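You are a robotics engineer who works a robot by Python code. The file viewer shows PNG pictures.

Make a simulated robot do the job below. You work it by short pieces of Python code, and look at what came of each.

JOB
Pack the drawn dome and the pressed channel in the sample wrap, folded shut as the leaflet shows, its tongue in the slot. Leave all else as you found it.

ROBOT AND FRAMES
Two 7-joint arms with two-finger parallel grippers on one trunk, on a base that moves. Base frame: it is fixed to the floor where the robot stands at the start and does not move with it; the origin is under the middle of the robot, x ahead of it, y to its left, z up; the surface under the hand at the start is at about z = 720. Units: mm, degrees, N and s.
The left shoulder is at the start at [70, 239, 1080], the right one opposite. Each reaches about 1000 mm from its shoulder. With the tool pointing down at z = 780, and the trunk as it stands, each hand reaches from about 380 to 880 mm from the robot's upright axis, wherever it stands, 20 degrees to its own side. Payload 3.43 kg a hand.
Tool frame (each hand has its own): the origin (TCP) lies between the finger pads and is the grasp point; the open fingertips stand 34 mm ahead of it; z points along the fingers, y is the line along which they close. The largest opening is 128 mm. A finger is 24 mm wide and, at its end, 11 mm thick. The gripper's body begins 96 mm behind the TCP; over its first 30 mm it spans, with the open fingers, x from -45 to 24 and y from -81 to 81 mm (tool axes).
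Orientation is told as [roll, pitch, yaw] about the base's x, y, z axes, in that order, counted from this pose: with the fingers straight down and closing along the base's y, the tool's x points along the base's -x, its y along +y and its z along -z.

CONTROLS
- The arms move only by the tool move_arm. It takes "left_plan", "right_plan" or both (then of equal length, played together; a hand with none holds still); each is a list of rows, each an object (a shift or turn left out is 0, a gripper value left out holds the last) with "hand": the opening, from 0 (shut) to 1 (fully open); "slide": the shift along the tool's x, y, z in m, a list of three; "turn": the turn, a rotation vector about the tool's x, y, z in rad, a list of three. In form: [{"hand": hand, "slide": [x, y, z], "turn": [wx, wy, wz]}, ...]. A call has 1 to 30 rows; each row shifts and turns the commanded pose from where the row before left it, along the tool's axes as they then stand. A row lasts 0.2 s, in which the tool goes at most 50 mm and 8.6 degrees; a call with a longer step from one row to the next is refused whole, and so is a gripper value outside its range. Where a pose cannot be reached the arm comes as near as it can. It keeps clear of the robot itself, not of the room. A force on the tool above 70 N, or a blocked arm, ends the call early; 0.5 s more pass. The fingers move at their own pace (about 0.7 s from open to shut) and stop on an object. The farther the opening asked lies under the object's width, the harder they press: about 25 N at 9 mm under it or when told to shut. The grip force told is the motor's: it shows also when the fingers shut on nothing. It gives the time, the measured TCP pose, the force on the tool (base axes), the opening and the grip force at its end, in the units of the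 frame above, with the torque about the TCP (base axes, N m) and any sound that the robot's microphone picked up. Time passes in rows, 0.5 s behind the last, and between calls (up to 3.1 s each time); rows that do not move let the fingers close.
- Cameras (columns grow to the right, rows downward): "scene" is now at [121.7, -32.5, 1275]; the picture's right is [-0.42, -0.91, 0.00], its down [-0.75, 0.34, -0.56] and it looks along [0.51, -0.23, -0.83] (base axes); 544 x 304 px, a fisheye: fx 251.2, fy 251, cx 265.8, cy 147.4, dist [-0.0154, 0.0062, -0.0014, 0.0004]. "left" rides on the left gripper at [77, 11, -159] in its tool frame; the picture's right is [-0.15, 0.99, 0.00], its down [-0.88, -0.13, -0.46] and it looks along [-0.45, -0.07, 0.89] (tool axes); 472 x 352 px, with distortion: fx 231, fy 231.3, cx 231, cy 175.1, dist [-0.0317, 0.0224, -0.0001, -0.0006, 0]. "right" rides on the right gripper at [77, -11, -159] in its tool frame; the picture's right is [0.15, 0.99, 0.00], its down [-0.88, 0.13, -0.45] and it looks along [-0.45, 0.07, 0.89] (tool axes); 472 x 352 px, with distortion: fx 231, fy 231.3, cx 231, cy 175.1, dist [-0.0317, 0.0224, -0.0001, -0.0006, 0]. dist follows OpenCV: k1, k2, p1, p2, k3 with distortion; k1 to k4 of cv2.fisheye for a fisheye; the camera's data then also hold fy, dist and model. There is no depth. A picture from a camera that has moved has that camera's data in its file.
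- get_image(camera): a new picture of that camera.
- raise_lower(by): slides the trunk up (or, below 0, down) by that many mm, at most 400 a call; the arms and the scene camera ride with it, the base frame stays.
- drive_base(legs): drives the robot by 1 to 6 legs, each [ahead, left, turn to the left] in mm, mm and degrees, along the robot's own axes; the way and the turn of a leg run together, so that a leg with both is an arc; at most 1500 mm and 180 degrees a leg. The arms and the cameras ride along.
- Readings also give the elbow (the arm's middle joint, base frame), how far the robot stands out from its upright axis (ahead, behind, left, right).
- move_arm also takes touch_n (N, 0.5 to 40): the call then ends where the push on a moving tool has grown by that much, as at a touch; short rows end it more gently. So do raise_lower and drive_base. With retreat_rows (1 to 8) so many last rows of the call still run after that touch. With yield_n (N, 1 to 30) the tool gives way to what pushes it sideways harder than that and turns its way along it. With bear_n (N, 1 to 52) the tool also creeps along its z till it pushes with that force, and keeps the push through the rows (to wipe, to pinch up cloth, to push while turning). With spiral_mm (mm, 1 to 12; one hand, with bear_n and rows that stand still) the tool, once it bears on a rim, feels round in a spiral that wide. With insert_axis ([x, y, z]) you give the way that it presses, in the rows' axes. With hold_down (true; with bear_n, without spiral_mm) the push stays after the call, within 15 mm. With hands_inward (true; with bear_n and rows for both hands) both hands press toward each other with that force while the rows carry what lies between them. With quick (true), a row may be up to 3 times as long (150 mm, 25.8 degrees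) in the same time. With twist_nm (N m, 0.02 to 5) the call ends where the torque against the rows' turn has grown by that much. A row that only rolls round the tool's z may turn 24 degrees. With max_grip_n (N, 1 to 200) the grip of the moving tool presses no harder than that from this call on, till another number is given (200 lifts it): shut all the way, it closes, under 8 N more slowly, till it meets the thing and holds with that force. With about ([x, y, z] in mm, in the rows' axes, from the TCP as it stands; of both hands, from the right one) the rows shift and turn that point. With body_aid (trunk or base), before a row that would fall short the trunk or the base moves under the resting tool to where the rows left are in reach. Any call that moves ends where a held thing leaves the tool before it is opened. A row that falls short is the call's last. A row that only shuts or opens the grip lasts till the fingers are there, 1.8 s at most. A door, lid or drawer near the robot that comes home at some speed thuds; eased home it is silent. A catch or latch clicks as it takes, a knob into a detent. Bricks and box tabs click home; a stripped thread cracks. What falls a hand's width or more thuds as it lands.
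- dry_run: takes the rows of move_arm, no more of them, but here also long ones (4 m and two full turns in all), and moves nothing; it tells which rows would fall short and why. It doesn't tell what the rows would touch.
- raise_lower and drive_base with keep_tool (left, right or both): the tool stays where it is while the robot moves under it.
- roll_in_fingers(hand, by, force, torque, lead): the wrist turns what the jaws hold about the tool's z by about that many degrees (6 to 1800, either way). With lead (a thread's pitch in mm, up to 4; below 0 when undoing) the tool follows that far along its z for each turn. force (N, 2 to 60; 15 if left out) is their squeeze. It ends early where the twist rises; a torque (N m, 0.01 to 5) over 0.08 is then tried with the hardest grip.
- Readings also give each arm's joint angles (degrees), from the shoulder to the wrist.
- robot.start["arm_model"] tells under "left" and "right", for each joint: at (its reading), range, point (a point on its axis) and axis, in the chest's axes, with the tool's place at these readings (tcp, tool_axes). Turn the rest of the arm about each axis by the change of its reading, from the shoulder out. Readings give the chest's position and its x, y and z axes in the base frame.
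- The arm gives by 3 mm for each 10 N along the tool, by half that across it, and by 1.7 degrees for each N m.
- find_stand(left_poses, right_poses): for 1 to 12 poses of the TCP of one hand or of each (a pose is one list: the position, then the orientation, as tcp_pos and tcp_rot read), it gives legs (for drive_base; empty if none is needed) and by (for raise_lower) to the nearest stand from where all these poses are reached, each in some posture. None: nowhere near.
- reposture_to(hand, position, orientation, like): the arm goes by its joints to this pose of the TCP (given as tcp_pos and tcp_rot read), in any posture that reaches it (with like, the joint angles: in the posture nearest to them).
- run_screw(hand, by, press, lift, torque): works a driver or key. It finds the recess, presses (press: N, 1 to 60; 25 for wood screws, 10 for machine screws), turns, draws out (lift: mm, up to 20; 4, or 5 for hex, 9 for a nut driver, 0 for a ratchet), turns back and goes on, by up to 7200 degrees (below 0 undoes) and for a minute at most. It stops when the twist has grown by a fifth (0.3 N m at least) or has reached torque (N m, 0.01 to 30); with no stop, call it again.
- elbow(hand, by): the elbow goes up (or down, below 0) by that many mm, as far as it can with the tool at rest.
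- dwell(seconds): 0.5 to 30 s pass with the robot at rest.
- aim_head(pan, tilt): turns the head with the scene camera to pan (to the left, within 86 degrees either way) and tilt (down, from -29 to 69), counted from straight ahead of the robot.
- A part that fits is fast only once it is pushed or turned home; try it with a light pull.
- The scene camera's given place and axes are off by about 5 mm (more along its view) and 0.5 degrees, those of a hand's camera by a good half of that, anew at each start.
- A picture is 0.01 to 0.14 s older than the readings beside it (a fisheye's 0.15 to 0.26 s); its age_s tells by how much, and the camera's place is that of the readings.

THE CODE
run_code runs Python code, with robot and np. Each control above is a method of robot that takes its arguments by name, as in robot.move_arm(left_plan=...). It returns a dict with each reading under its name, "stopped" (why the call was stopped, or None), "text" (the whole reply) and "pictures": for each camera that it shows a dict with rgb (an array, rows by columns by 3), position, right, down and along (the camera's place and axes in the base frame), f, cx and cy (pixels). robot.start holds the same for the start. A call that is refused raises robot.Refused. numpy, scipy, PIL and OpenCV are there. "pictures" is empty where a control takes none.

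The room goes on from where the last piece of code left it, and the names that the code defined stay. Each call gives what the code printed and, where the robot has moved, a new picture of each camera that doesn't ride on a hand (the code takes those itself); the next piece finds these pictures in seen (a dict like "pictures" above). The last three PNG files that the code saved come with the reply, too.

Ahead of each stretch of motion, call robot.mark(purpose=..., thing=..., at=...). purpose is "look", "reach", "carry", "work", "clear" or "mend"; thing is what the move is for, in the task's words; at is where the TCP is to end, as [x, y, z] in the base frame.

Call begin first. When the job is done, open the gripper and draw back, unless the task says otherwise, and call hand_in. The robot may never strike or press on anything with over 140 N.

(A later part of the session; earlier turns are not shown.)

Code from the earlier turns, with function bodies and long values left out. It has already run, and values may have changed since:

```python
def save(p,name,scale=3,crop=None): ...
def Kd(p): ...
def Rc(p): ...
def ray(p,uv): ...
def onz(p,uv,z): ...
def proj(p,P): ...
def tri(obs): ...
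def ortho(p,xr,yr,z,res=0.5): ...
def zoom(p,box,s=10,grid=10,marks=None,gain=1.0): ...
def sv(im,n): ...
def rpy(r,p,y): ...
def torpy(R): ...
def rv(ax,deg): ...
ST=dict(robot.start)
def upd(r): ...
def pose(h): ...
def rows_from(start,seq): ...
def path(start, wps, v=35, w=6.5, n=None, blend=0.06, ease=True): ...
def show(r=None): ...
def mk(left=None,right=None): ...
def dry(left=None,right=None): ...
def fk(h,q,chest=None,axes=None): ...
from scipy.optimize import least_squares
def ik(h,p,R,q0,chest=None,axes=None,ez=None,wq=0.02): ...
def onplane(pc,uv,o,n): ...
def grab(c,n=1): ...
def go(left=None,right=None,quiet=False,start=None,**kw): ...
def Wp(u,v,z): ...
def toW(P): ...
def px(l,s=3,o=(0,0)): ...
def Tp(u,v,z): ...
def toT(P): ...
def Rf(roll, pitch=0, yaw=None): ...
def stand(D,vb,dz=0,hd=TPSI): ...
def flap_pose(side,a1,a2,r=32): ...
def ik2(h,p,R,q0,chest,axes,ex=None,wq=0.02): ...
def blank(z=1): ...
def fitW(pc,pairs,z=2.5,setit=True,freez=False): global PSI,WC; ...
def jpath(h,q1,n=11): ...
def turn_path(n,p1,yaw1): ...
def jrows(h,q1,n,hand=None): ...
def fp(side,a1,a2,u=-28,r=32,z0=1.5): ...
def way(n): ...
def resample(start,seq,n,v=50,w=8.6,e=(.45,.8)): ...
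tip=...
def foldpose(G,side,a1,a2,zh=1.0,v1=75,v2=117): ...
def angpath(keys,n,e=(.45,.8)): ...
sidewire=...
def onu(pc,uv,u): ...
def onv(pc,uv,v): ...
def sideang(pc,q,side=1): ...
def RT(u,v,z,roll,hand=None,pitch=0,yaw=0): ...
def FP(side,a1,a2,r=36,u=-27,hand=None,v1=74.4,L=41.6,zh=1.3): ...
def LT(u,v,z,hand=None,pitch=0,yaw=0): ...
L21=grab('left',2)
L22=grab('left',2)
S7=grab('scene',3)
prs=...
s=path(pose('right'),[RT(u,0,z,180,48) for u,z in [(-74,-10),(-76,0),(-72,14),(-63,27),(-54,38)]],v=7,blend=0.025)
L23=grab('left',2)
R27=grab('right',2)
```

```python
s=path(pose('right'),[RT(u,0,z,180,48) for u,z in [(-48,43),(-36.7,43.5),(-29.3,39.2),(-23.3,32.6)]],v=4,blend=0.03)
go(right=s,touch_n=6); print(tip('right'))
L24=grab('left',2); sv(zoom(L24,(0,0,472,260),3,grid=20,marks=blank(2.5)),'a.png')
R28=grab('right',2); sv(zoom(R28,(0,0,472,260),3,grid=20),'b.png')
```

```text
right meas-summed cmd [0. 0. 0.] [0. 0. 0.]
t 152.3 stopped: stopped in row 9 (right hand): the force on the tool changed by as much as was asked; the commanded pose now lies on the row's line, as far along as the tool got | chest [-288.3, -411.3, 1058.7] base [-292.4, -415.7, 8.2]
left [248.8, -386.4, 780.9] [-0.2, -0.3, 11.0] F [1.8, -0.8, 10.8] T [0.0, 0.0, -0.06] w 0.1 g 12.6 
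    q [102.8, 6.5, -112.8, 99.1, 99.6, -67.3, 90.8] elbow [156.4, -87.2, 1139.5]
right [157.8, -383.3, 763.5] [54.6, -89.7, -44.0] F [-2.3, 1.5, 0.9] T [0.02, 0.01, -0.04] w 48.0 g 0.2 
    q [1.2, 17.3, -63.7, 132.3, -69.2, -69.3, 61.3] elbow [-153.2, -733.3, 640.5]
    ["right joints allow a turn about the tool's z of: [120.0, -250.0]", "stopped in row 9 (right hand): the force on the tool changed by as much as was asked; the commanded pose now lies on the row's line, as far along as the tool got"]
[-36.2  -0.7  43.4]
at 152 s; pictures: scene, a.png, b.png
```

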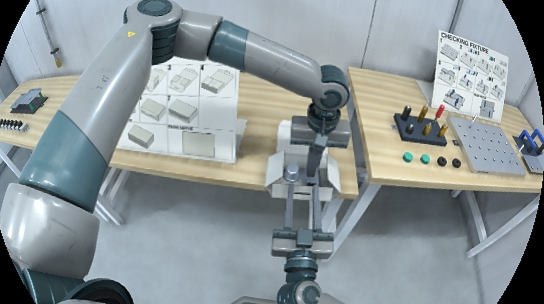

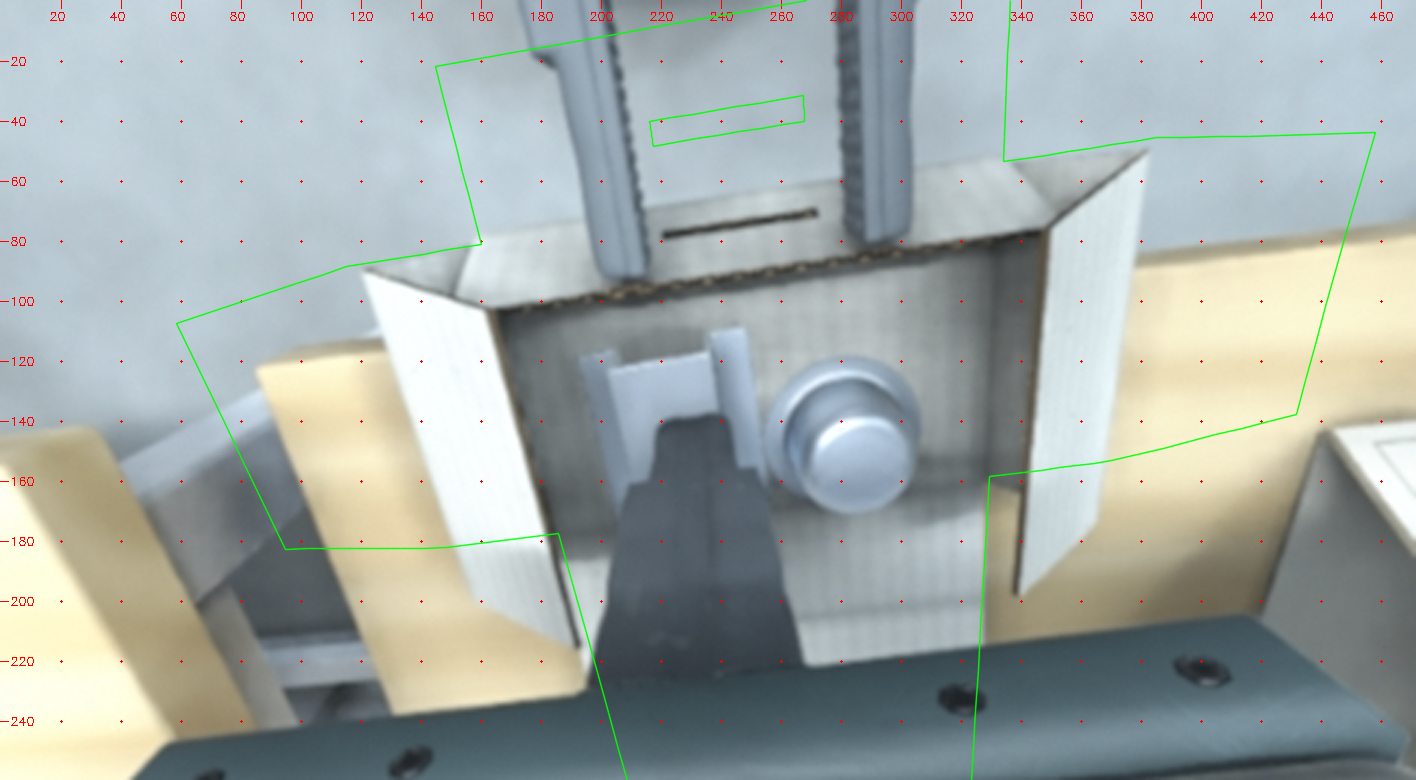

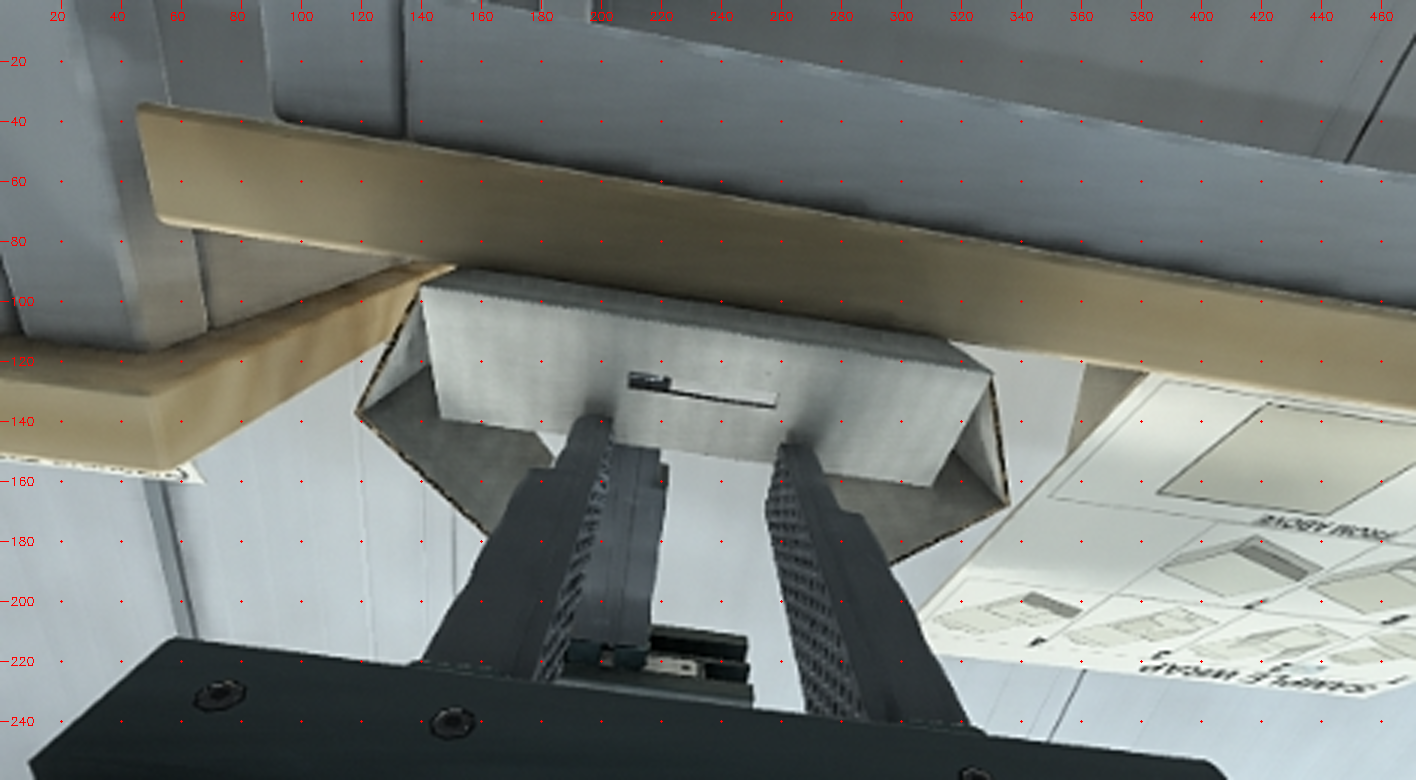

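```python
s=path(pose('right'),[RT(u,0,z,180,48) for u,z in [(-29.3,39.2),(-24,33.5)]],v=4,blend=0.03)
go(right=s,touch_n=6); print(tip('right'))
L25=grab('left',2); sv(zoom(L25,(0,0,472,260),3,grid=20,marks=blank(2.5)),'a.png')
s=path(pose('right'),[RT(u,0,z,180,48) for u,z in [(-38,43),(-55,40),(-70,30)]],v=9,blend=0.05)
go(right=s); print(tip('right'))
L26=grab('left',2); sv(zoom(L26,(0,0,472,260),3,grid=20,marks=blank(2.5)),'b.png')
R29=grab('right',2); sv(zoom(R29,(0,0,472,260),3,grid=20),'c.png')
```

```text
right meas-summed cmd [0. 0. 0.] [0. 0. 0.]
t 153.8 stopped: stopped in row 5 (right hand): the force on the tool changed by as much as was asked; the commanded pose now lies on the row's line, as far along as the tool got | chest [-288.6, -411.4, 1058.6] base [-292.4, -415.6, 8.2]
left [248.6, -386.4, 780.9] [-0.2, -0.3, 11.1] F [2.3, 0.4, 10.8] T [-0.01, -0.02, 0.0] w 0.1 g 12.1 
    q [102.8, 6.6, -112.8, 99.1, 99.6, -67.3, 90.9] elbow [159.4, -86.1, 1139.7]
right [160.8, -382.2, 762.6] [146.7, -89.6, -135.6] F [-1.5, 0.7, 0.5] T [0.0, 0.01, 0.0] w 47.9 g 0.0 
    q [1.3, 17.7, -63.3, 131.8, -69.2, -68.4, 62.0] elbow [-148.8, -734.2, 642.7]
    ["right joints allow a turn about the tool's z of: [130.0, -250.0]", "stopped in row 5 (right hand): the force on the tool changed by as much as was asked; the commanded pose now lies on the row's line, as far along as the tool got"]
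[-33.    0.1  42.8]
right meas-summed cmd [ 1.1 -0.2  0.6] [-0.4  0.2  0.2]
t 155.6 stopped: None | chest [-288.4, -411.4, 1058.7] base [-292.4, -415.7, 8.2]
left [248.6, -386.4, 780.9] [-0.2, -0.3, 11.1] F [1.6, 0.8, 10.9] T [0.03, -0.01, -0.03] w 0.1 g 12.6 
    q [102.8, 6.6, -112.8, 99.1, 99.6, -67.3, 90.9] elbow [159.4, -86.1, 1139.7]
right [125.6, -389.2, 750.6] [-56.5, -89.6, 67.5] F [0.1, 0.2, 0.2] T [0.01, 0.03, 0.01] w 48.2 g 0.2 
    q [-3.2, 18.5, -65.5, 132.5, -74.6, -68.2, 63.5] elbow [-183.2, -744.9, 644.4]
    ["right joints allow a turn about the tool's z of: [120.0, -250.0]"]
[-68.9  -0.3  30.5]
at 156 s; pictures: scene, a.png, b.png, c.png
```

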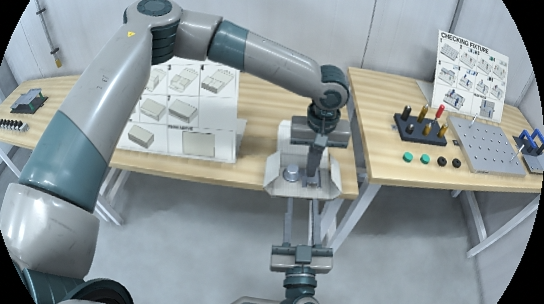

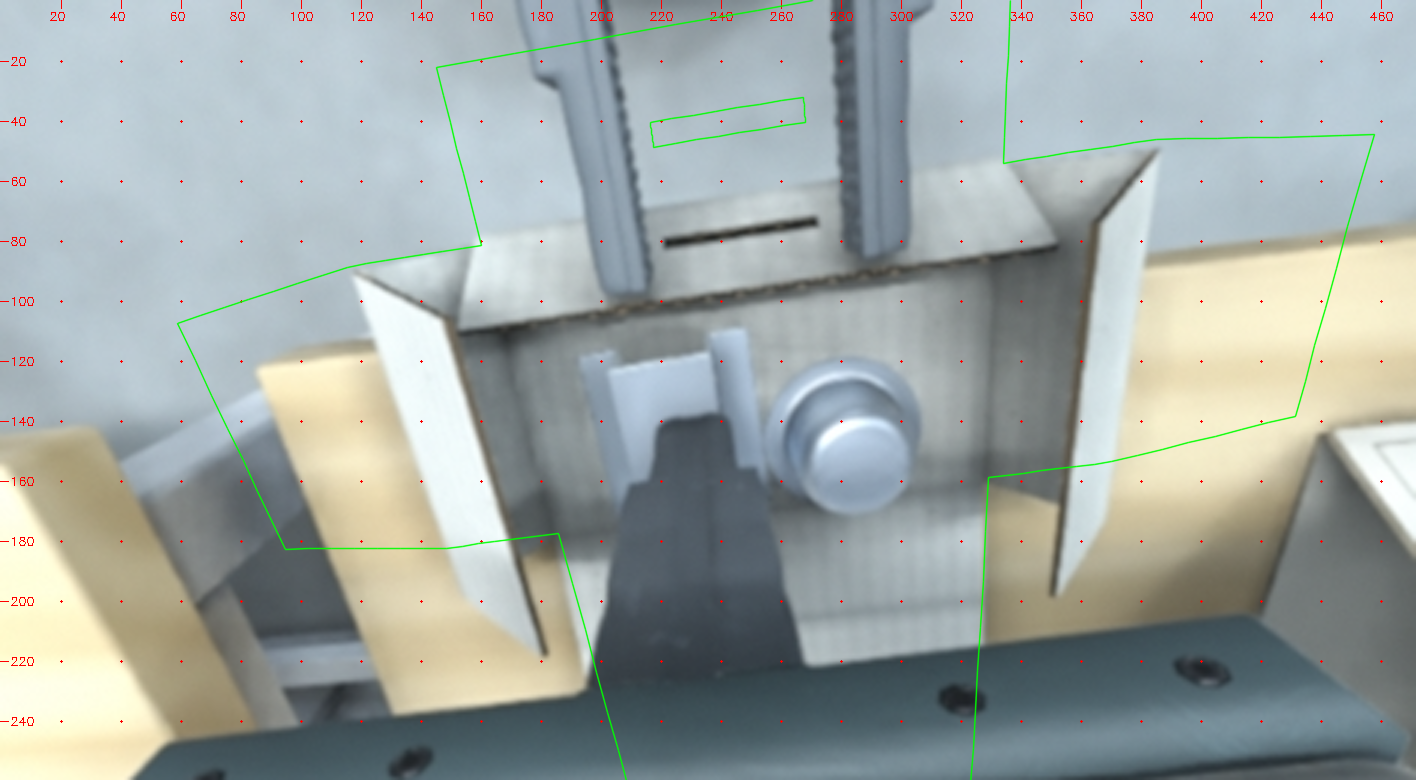

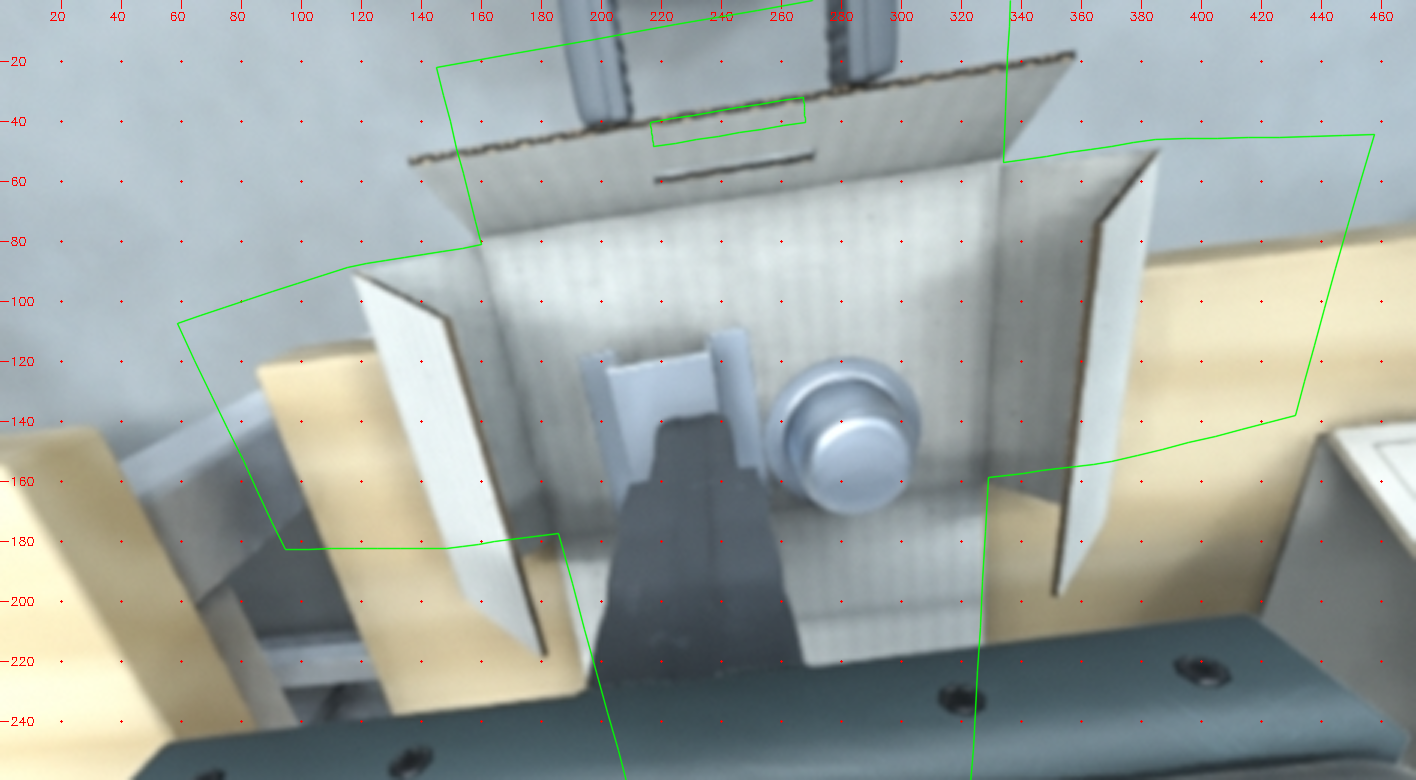

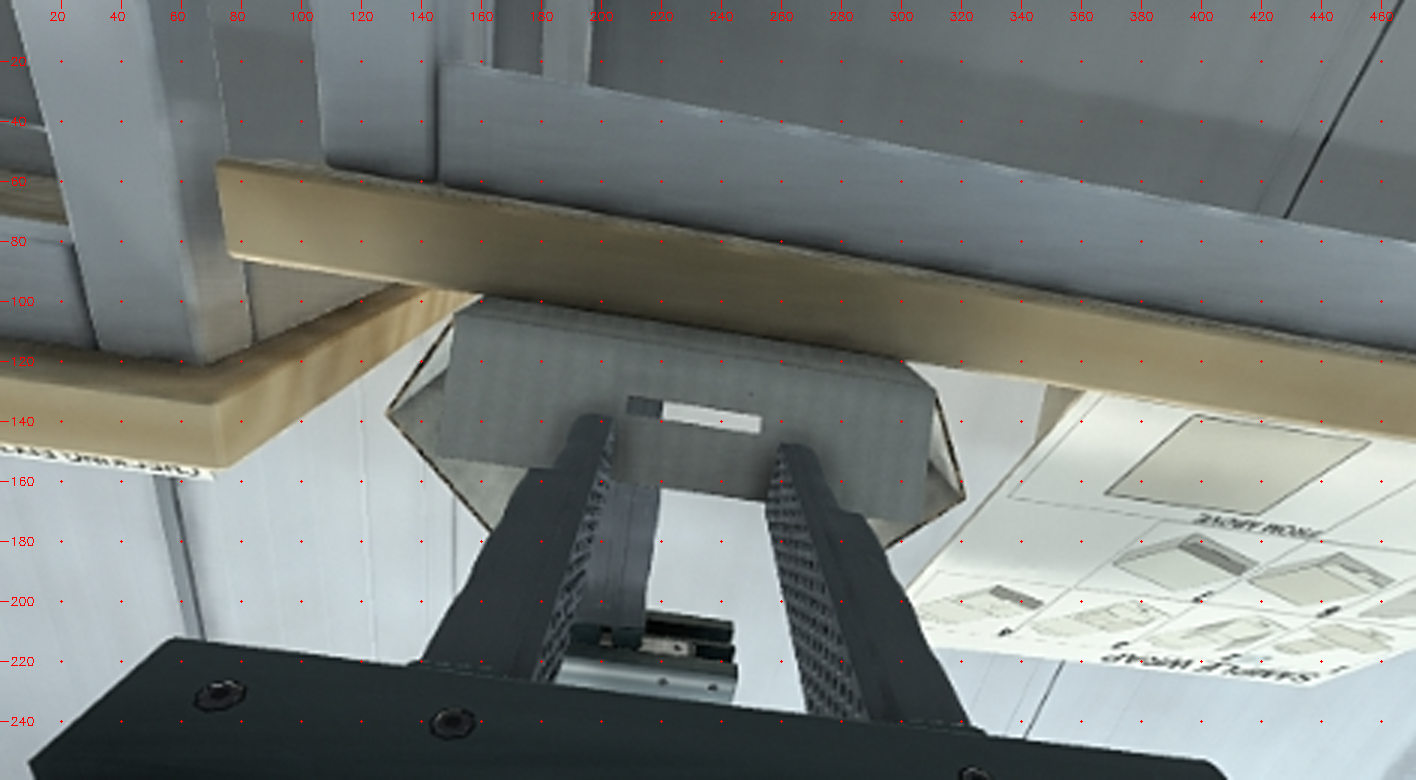

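```python
print('R tip',onu(L26,px((448,319)),-40.5),onu(L26,px((543,657)),40.5),'L tip',onu(L26,px((1098,222)),-40.5),onu(L26,px((1055,597)),40.5))
print('B',onu(R29,px((388,412)),-48.5),onu(R29,px((965,498)),-48.5),'A',onu(R29,px((451,320)),-49),onu(R29,px((936,390)),-49))
print('fw',onv(L26,px((409,161)),-75.5),onv(R29,px((440,455)),-75.5))
def RB(u,v,zb,roll,hand,pitch):   # by the lower edge of the fingertips
    return RT(u+12*np.sin(np.radians(pitch)),v,zb+12*np.cos(np.radians(pitch)),roll,hand,pitch)
# roll below 180: the finger on the left is the low one
g1=RB(-70,18,86,167,128,8); g2=RB(12,18,84,167,128,15); g3=RB(12,-16,82,167,128,15); g4=RB(12,-16,66,180,128,15); g5=RB(12,0,64,180,128,15)
for g_ in (g2,g3,g4,g5):
    p,R=g_[:2]; print([toW(p+R@[12,y,34]) for y in (-64,64)])
s=path(pose('right'),[g1,g2,g3,g4,g5],v=14,blend=0.02); print(len(s))
r=dry(right=s+[RB(12,0,38,180,76,15)])
```

```text
R tip [-40.5 -60.4  85. ] [ 40.5 -62.   85.2] L tip [-40.5  60.4  85.8] [40.5 60.1 85.6]
B [-48.5 -96.5  34.4] [-48.5  97.2  36.1] A [-49.  -76.4   2.3] [-49.   75.3   1.1]
fw [-70.2 -75.5  40. ] [-63.2 -75.5  40.4]
[array([ 15.8, -47.1,  98.2]), array([ 8.4, 77.7, 70.4])]
[array([ 15.8, -81.1,  96.2]), array([ 8.4, 43.7, 68.4])]
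[array([ 12., -80.,  66.]), array([12., 48., 66.])]
[array([ 12., -64.,  64.]), array([12., 64., 64.])]
19
every row is in reach
at 156 s; pictures: scene
```

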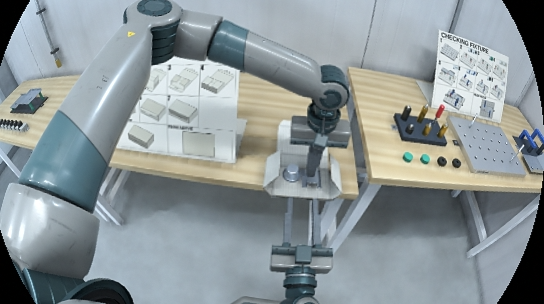

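```python
robot.mark(purpose='reach',thing='both top flaps of the wrap',at=list(map(float,RB(12,0,72,180,128,15)[0])))
s=path(pose('right'),[RB(-74,0,70,180,128,6),RB(-55,0,97,180,128,11),RB(12,0,95,180,128,15),RB(12,-0.3,89,180,128,15)],v=16,blend=0.03)
go(right=s+[s[-1]]); 
def low(h):
    p,R=pose(h); w=ST[h+'_grip_width']/2; return np.array([toW(p+R@[12,y,34]) for y in (-w,w)])
print(low('right'))
L27=grab('left',2); sv(zoom(L27,(0,0,472,260),3,grid=20),'b.png')
R30=grab('right',2); sv(zoom(R30,(0,0,472,260),3,grid=20),'c.png')
```

```text
right meas-summed cmd [-81.8 -14.4 -17. ] [ 1.  -7.8 -0.2]
t 157.1 stopped: None | chest [-288.3, -411.3, 1058.8] base [-292.4, -415.7, 8.2]
left [248.6, -386.4, 780.9] [-0.2, -0.3, 11.1] F [2.6, 0.4, 10.6] T [0.02, -0.03, -0.02] w 0.1 g 11.9 
    q [102.8, 6.6, -112.8, 99.1, 99.6, -67.3, 90.9] elbow [159.4, -86.1, 1139.7]
right [126.2, -388.2, 812.1] [-0.6, -83.1, 11.0] F [0.5, -0.6, -0.5] T [0.0, -0.03, 0.05] w 128.1 g 0.0 
    q [0.1, 11.4, -64.6, 143.9, -62.4, -78.9, 43.1] elbow [-162.9, -690.8, 635.2]
    ['right hand out of reach, approached as far as the arm can: row 6 (row 6: joint 4 at its end (1 is at the shoulder); short by 13.0 mm and 2.0 degrees)', "right joints allow a turn about the tool's z of: [80.0, -230.0]"]
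[[-70.3 -63.8  76.2]
 [-69.4  64.3  76. ]]
at 157 s; pictures: scene, b.png, c.png
```

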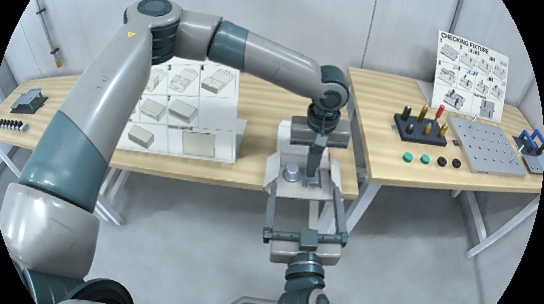

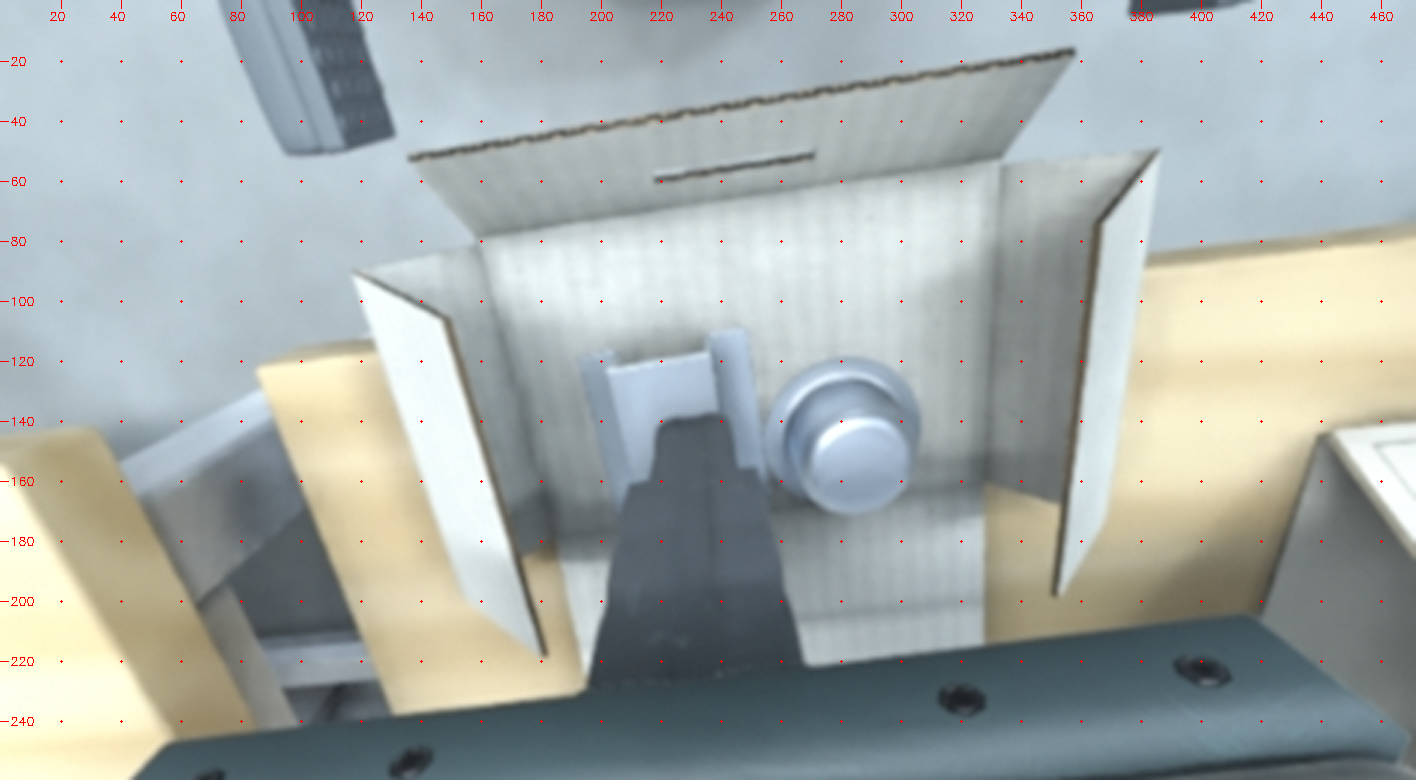

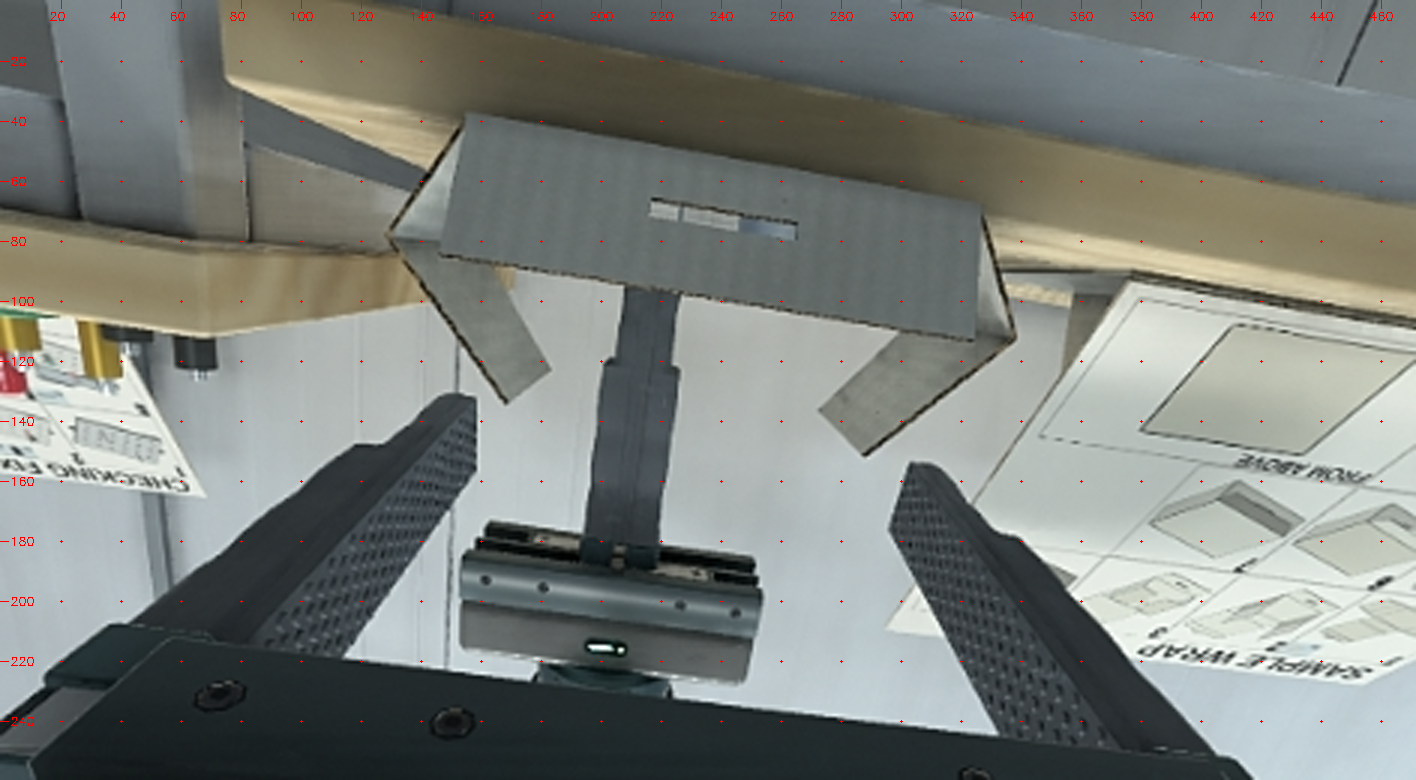

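```python
def safe(left=None,right=None,**kw):
    r=robot.dry_run(**mk(left,right))
    if 'every row' not in r['text']: raise RuntimeError(r['text'])
    return go(left=left,right=right,**kw)
CMD={h:pose(h) for h in ('left','right')}
print(onu(R30,px((506,403)),-40.5),onu(R30,px((864,456)),-40.5))
s=path(pose('right'),[RB(-58,0,92,180,128,0),RB(-30,0,93,180,128,2),RB(12,0,91,180,128,6),RB(12,0,88,180,128,7)],v=16,blend=0.03)
safe(right=s+[s[-1]]); print(low('right'))
L27=grab('left',2); sv(zoom(L27,(0,0,472,260),3,grid=20),'b.png')
R31=grab('right',2); sv(zoom(R31,(0,0,472,260),3,grid=20),'c.png')
```

```text
[-40.5 -61.3  83.5] [-40.5  60.8  84. ]
right meas-summed cmd [-0.2  1.1 -1.1] [ 0.1 -0.1  0. ]
t 159.1 stopped: None | chest [-289.1, -410.5, 1058.4] base [-292.4, -415.7, 8.2]
left [248.6, -386.4, 780.9] [-0.2, -0.3, 11.1] F [2.5, 0.2, 10.6] T [0.01, -0.01, 0.02] w 0.1 g 12.1 
    q [102.9, 6.6, -112.8, 99.2, 99.6, -67.3, 91.0] elbow [158.0, -82.7, 1143.2]
right [206.5, -372.3, 823.0] [0.4, -83.1, 10.4] F [0.7, 0.3, -1.3] T [0.0, -0.02, 0.02] w 128.1 g 0.1 
    q [9.6, 10.1, -56.6, 138.7, -49.8, -78.7, 42.5] elbow [-93.7, -672.8, 640.9]
    ["right joints allow a turn about the tool's z of: [90.0, -250.0]"]
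[[ 12.  -62.9  86.9]
 [ 12.   65.2  87.1]]
at 159 s; pictures: scene, b.png, c.png
```

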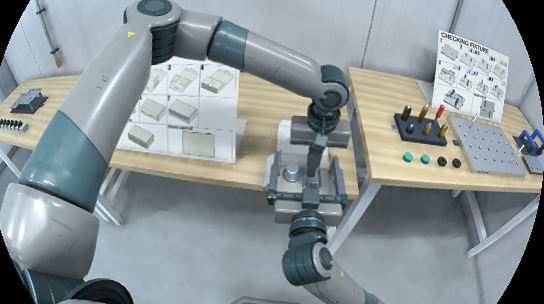

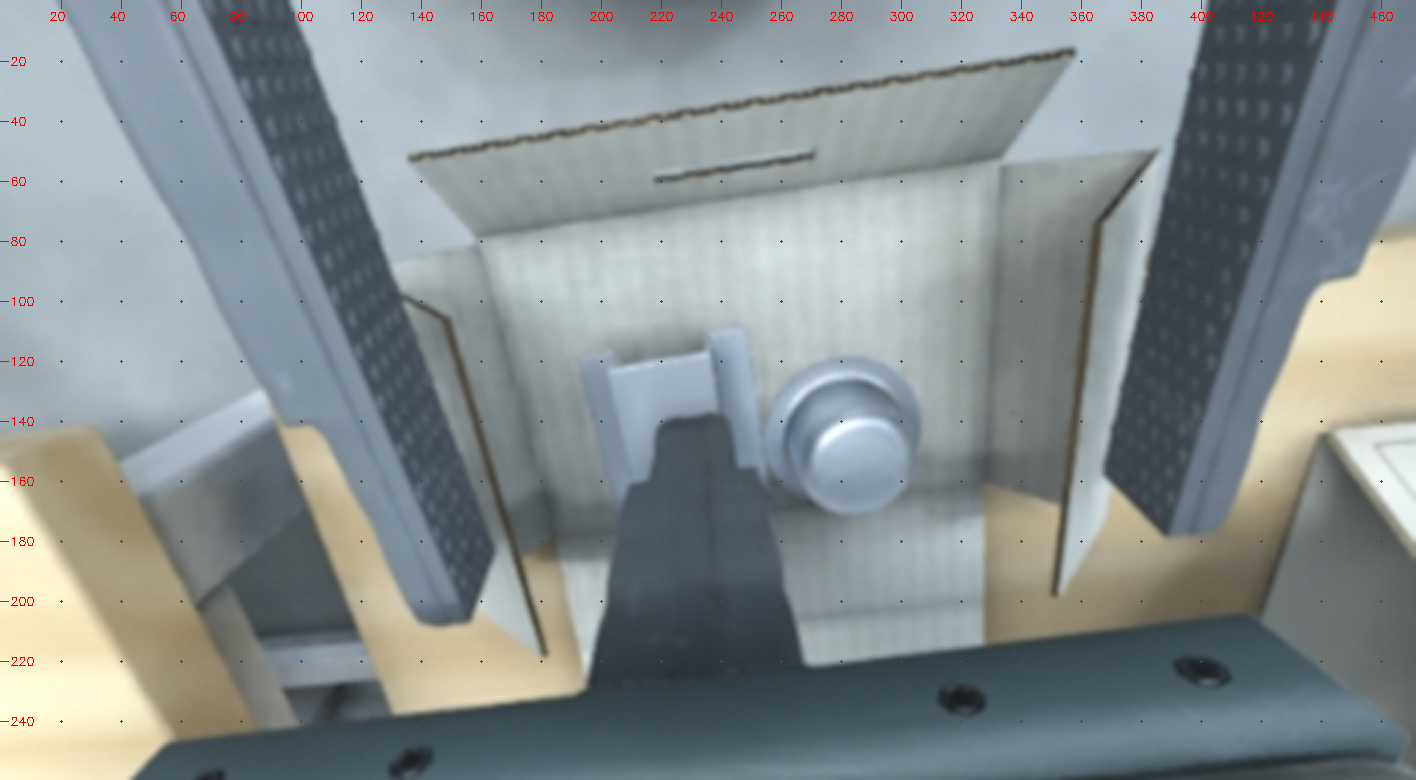

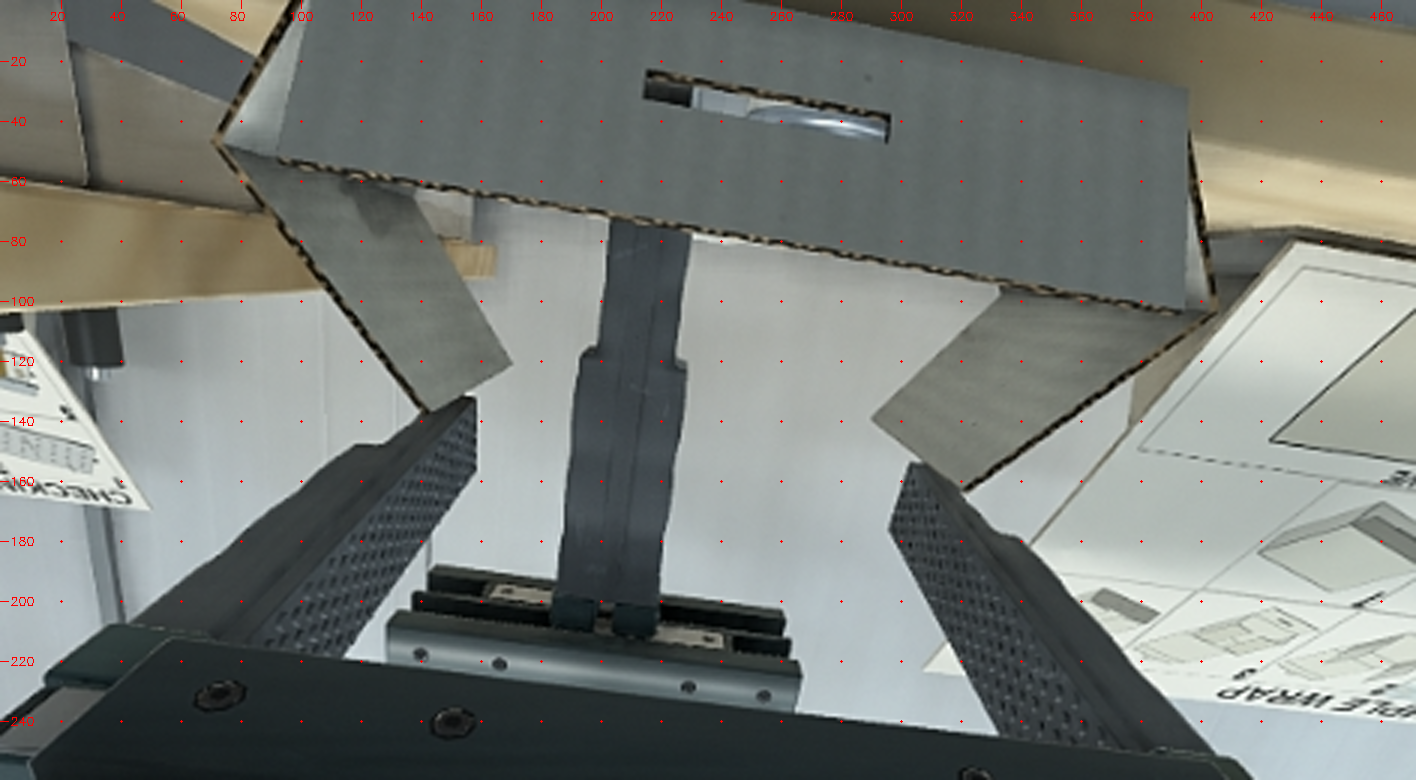

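```python
robot.mark(purpose='work',thing='both top flaps of the wrap',at=list(map(float,RB(12,0,40,180,56,8)[0])))
s=[RB(12,0,z,180,w,7.5) for z,w in ((85,128),(81,128),(77,124),(74,118),(72,114),(71,110),(71,110))]
safe(right=s,quiet=True); print(low('right'),ST['right_force'])
R32=grab('right',2); sv(zoom(R32,(0,0,472,260),3,grid=20),'a.png')
l=path(pose('left'),[LT(22,-19,50,0),LT(100,-3,62,0),LT(248,0,58,50)],n=14,blend=0.03)
s=[RB(12,0,71,180,110,7.5)]*4+[RB(12,0,z,180,w,8) for z,w in ((70,102),(68,95),(65,88),(61,80),(57,73),(53,67),(49,62),(46,58),(44,58),(44,58))]
safe(left=l,right=s); print(low('right'),tip('left'),toT(ST['left_elbow']))
L28=grab('left',2); sv(zoom(L28,(0,0,472,260),3,grid=20,marks=blank(2.5)),'b.png')
R33=grab('right',2); sv(zoom(R33,(0,0,472,260),3,grid=20),'c.png')
```

```text
[[ 11.8 -54.9  71.6]
 [ 11.9  55.   71.7]] [0.8, 0.6, 0.0]
left meas-summed cmd [-0.1 -2.3 -5.9] [ 0.4  0.5 -0.3]
right meas-summed cmd [ 1.8  1.4 -0.9] [ 0.3  0.3 -0.1]
t 164.2 stopped: None | chest [-287.5, -410.6, 1059.2] base [-292.4, -415.7, 8.2]
left [470.3, -325.5, 806.1] [0.5, 0.4, 10.5] F [0.9, 0.2, -0.1] T [-0.01, 0.02, -0.03] w 50.0 g 0.1 
    q [94.2, -4.6, -107.6, 38.9, 106.6, -82.6, 44.0] elbow [171.9, -167.2, 1084.2]
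right [209.1, -373.1, 780.1] [1.5, -81.7, 9.3] F [-0.1, -0.7, 0.0] T [0.0, -0.03, 0.0] w 70.5 g 0.1 
    q [6.9, 12.6, -56.7, 134.3, -51.4, -74.4, 48.7] elbow [-108.0, -691.4, 640.9]
    ["left joints allow a turn about the tool's z of: [210.0, -130.0]", "right joints allow a turn about the tool's z of: [110.0, -260.0]"]
[[ 14.  -35.4  43.2]
 [ 14.   35.1  43.5]] [247.4  -2.   52.1] [-11.6 215.1 364.2]
at 165 s; pictures: scene, a.png, b.png, c.png
```

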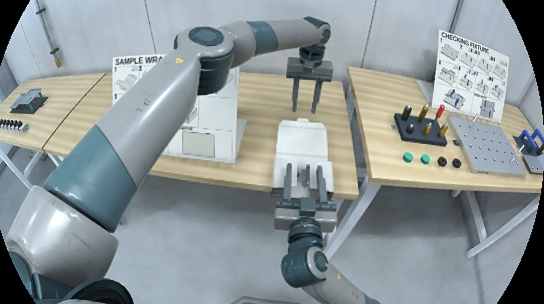

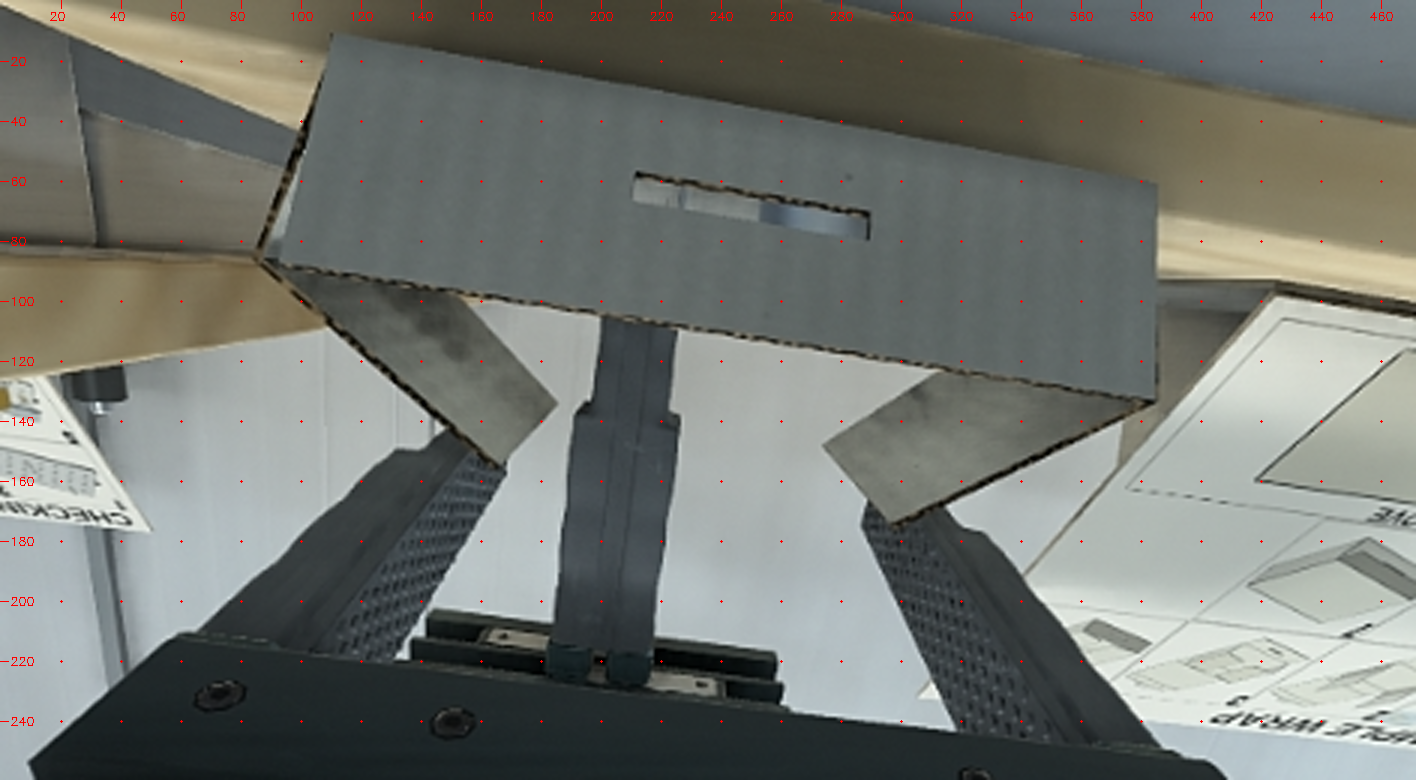

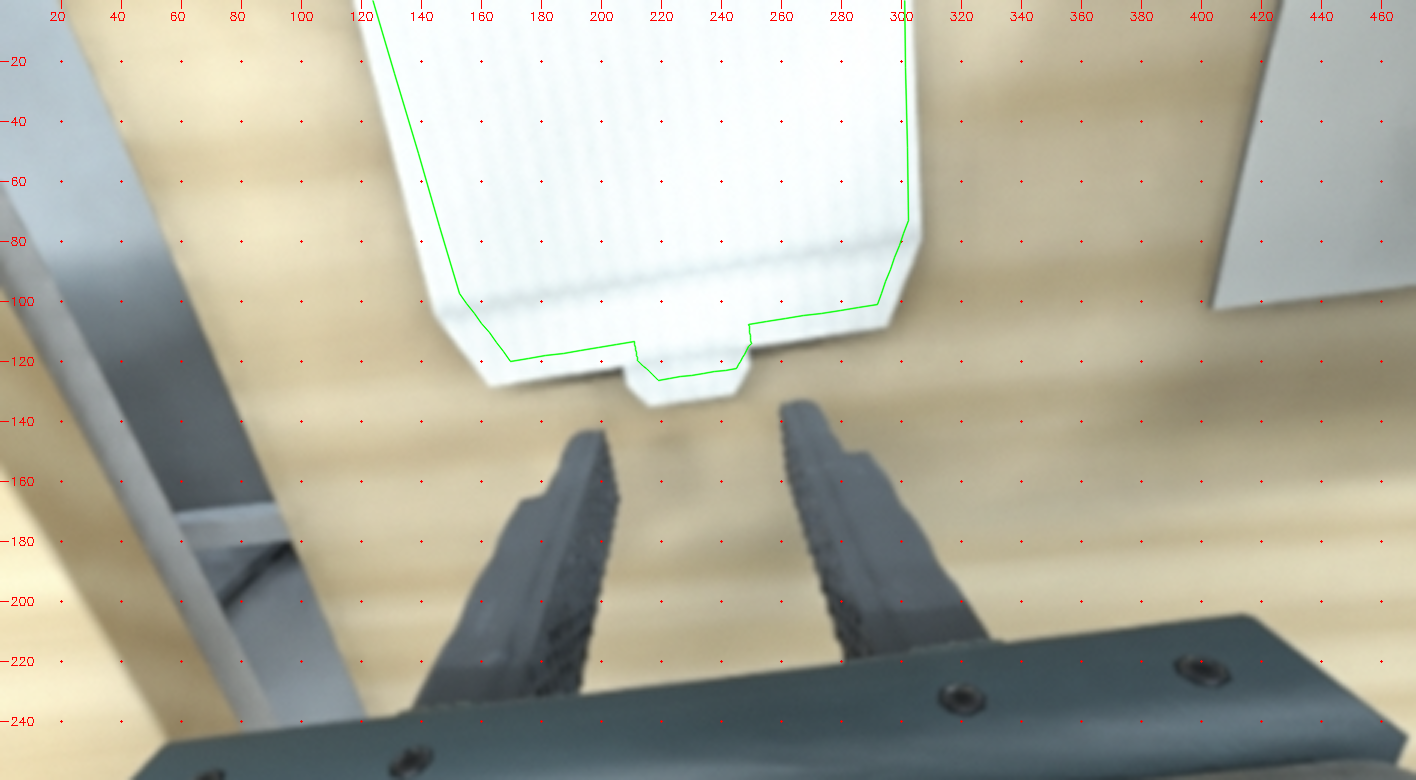

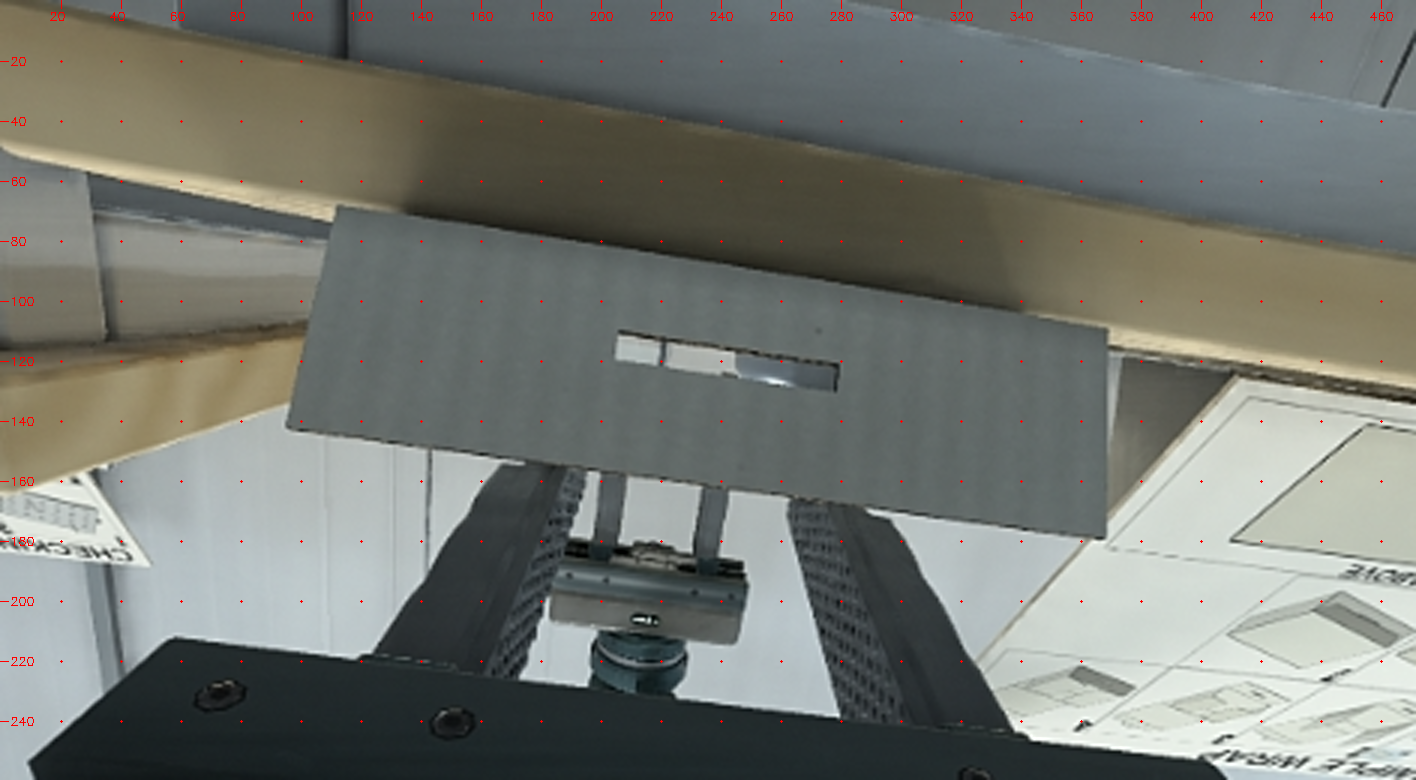

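```python
def chain(a1,a2=0,a3=0,a4=0,z0=1.3):
    P=[np.array([50.,z0])]; a=0
    for L,b in ((43.9,a1),(102.6,a2),(25,a3),(14.4,a4)):
        a+=np.radians(b); P.append(P[-1]+L*np.array([np.cos(a),np.sin(a)]))
    return P
def lidwire(*a,z0=1.3):
    P=chain(*a,z0=z0); W=lambda i,v:Wp(P[i][0],v,P[i][1]); m=P[3]+(P[4]-P[3])*.5
    o=[W(0,75.5),W(1,75.5),W(2,75.5),W(3,64),W(3,20),Wp(m[0],20,m[1]),W(4,14),W(4,-14),Wp(m[0],-20,m[1]),W(3,-20),W(3,-64),W(2,-75.5),W(1,-75.5),W(0,-75.5)]
    return [o,[W(1,75.5),W(1,-75.5)],[W(2,75.5),W(2,-75.5)]]
print(onv(L28,px((436,316)),-75.5),onv(L28,px((922,238)),75.5),onv(L28,px((489,387)),-64),onv(L28,px((888,327)),64))
uv=px([(436,316),(922,238),(489,387),(888,327),(650,407),(735,394)])
def f(x):
    P=chain(x[0]); M=np.array([[P[2][0],-75.5,P[2][1]],[P[2][0],75.5,P[2][1]],[P[3][0],-64,P[3][1]],[P[3][0],64,P[3][1]],[P[4][0],-14,P[4][1]],[P[4][0],14,P[4][1]]])
    M=M@rv([0,0,1],x[2]+1e-9).T+[x[1],x[3],0]; return (proj(L28,[Wp(*m) for m in M])-uv).ravel()
sol=least_squares(f,[5,0,0,0]); print(sol.x,abs(sol.fun).max(),chain(sol.x[0]))
S8=grab('scene',3); sv(zoom(S8,(240,100,370,230),7,marks=sidewire(1,90,90)+sidewire(-1,90,90)),'c.png')
```

```text
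[200.  -75.5  26.9] [201.1  75.5  16.8] [223.  -64.   31.6] [226.4  64.   17.8]
[ 8.   4.9 -0.1 -1.6] 0.8347147894199765 [array([50. ,  1.3]), array([93.5,  7.4]), array([195.1,  21.6]), array([219.8,  25.1]), array([234.1,  27.1])]
at 165 s; pictures: c.png
```

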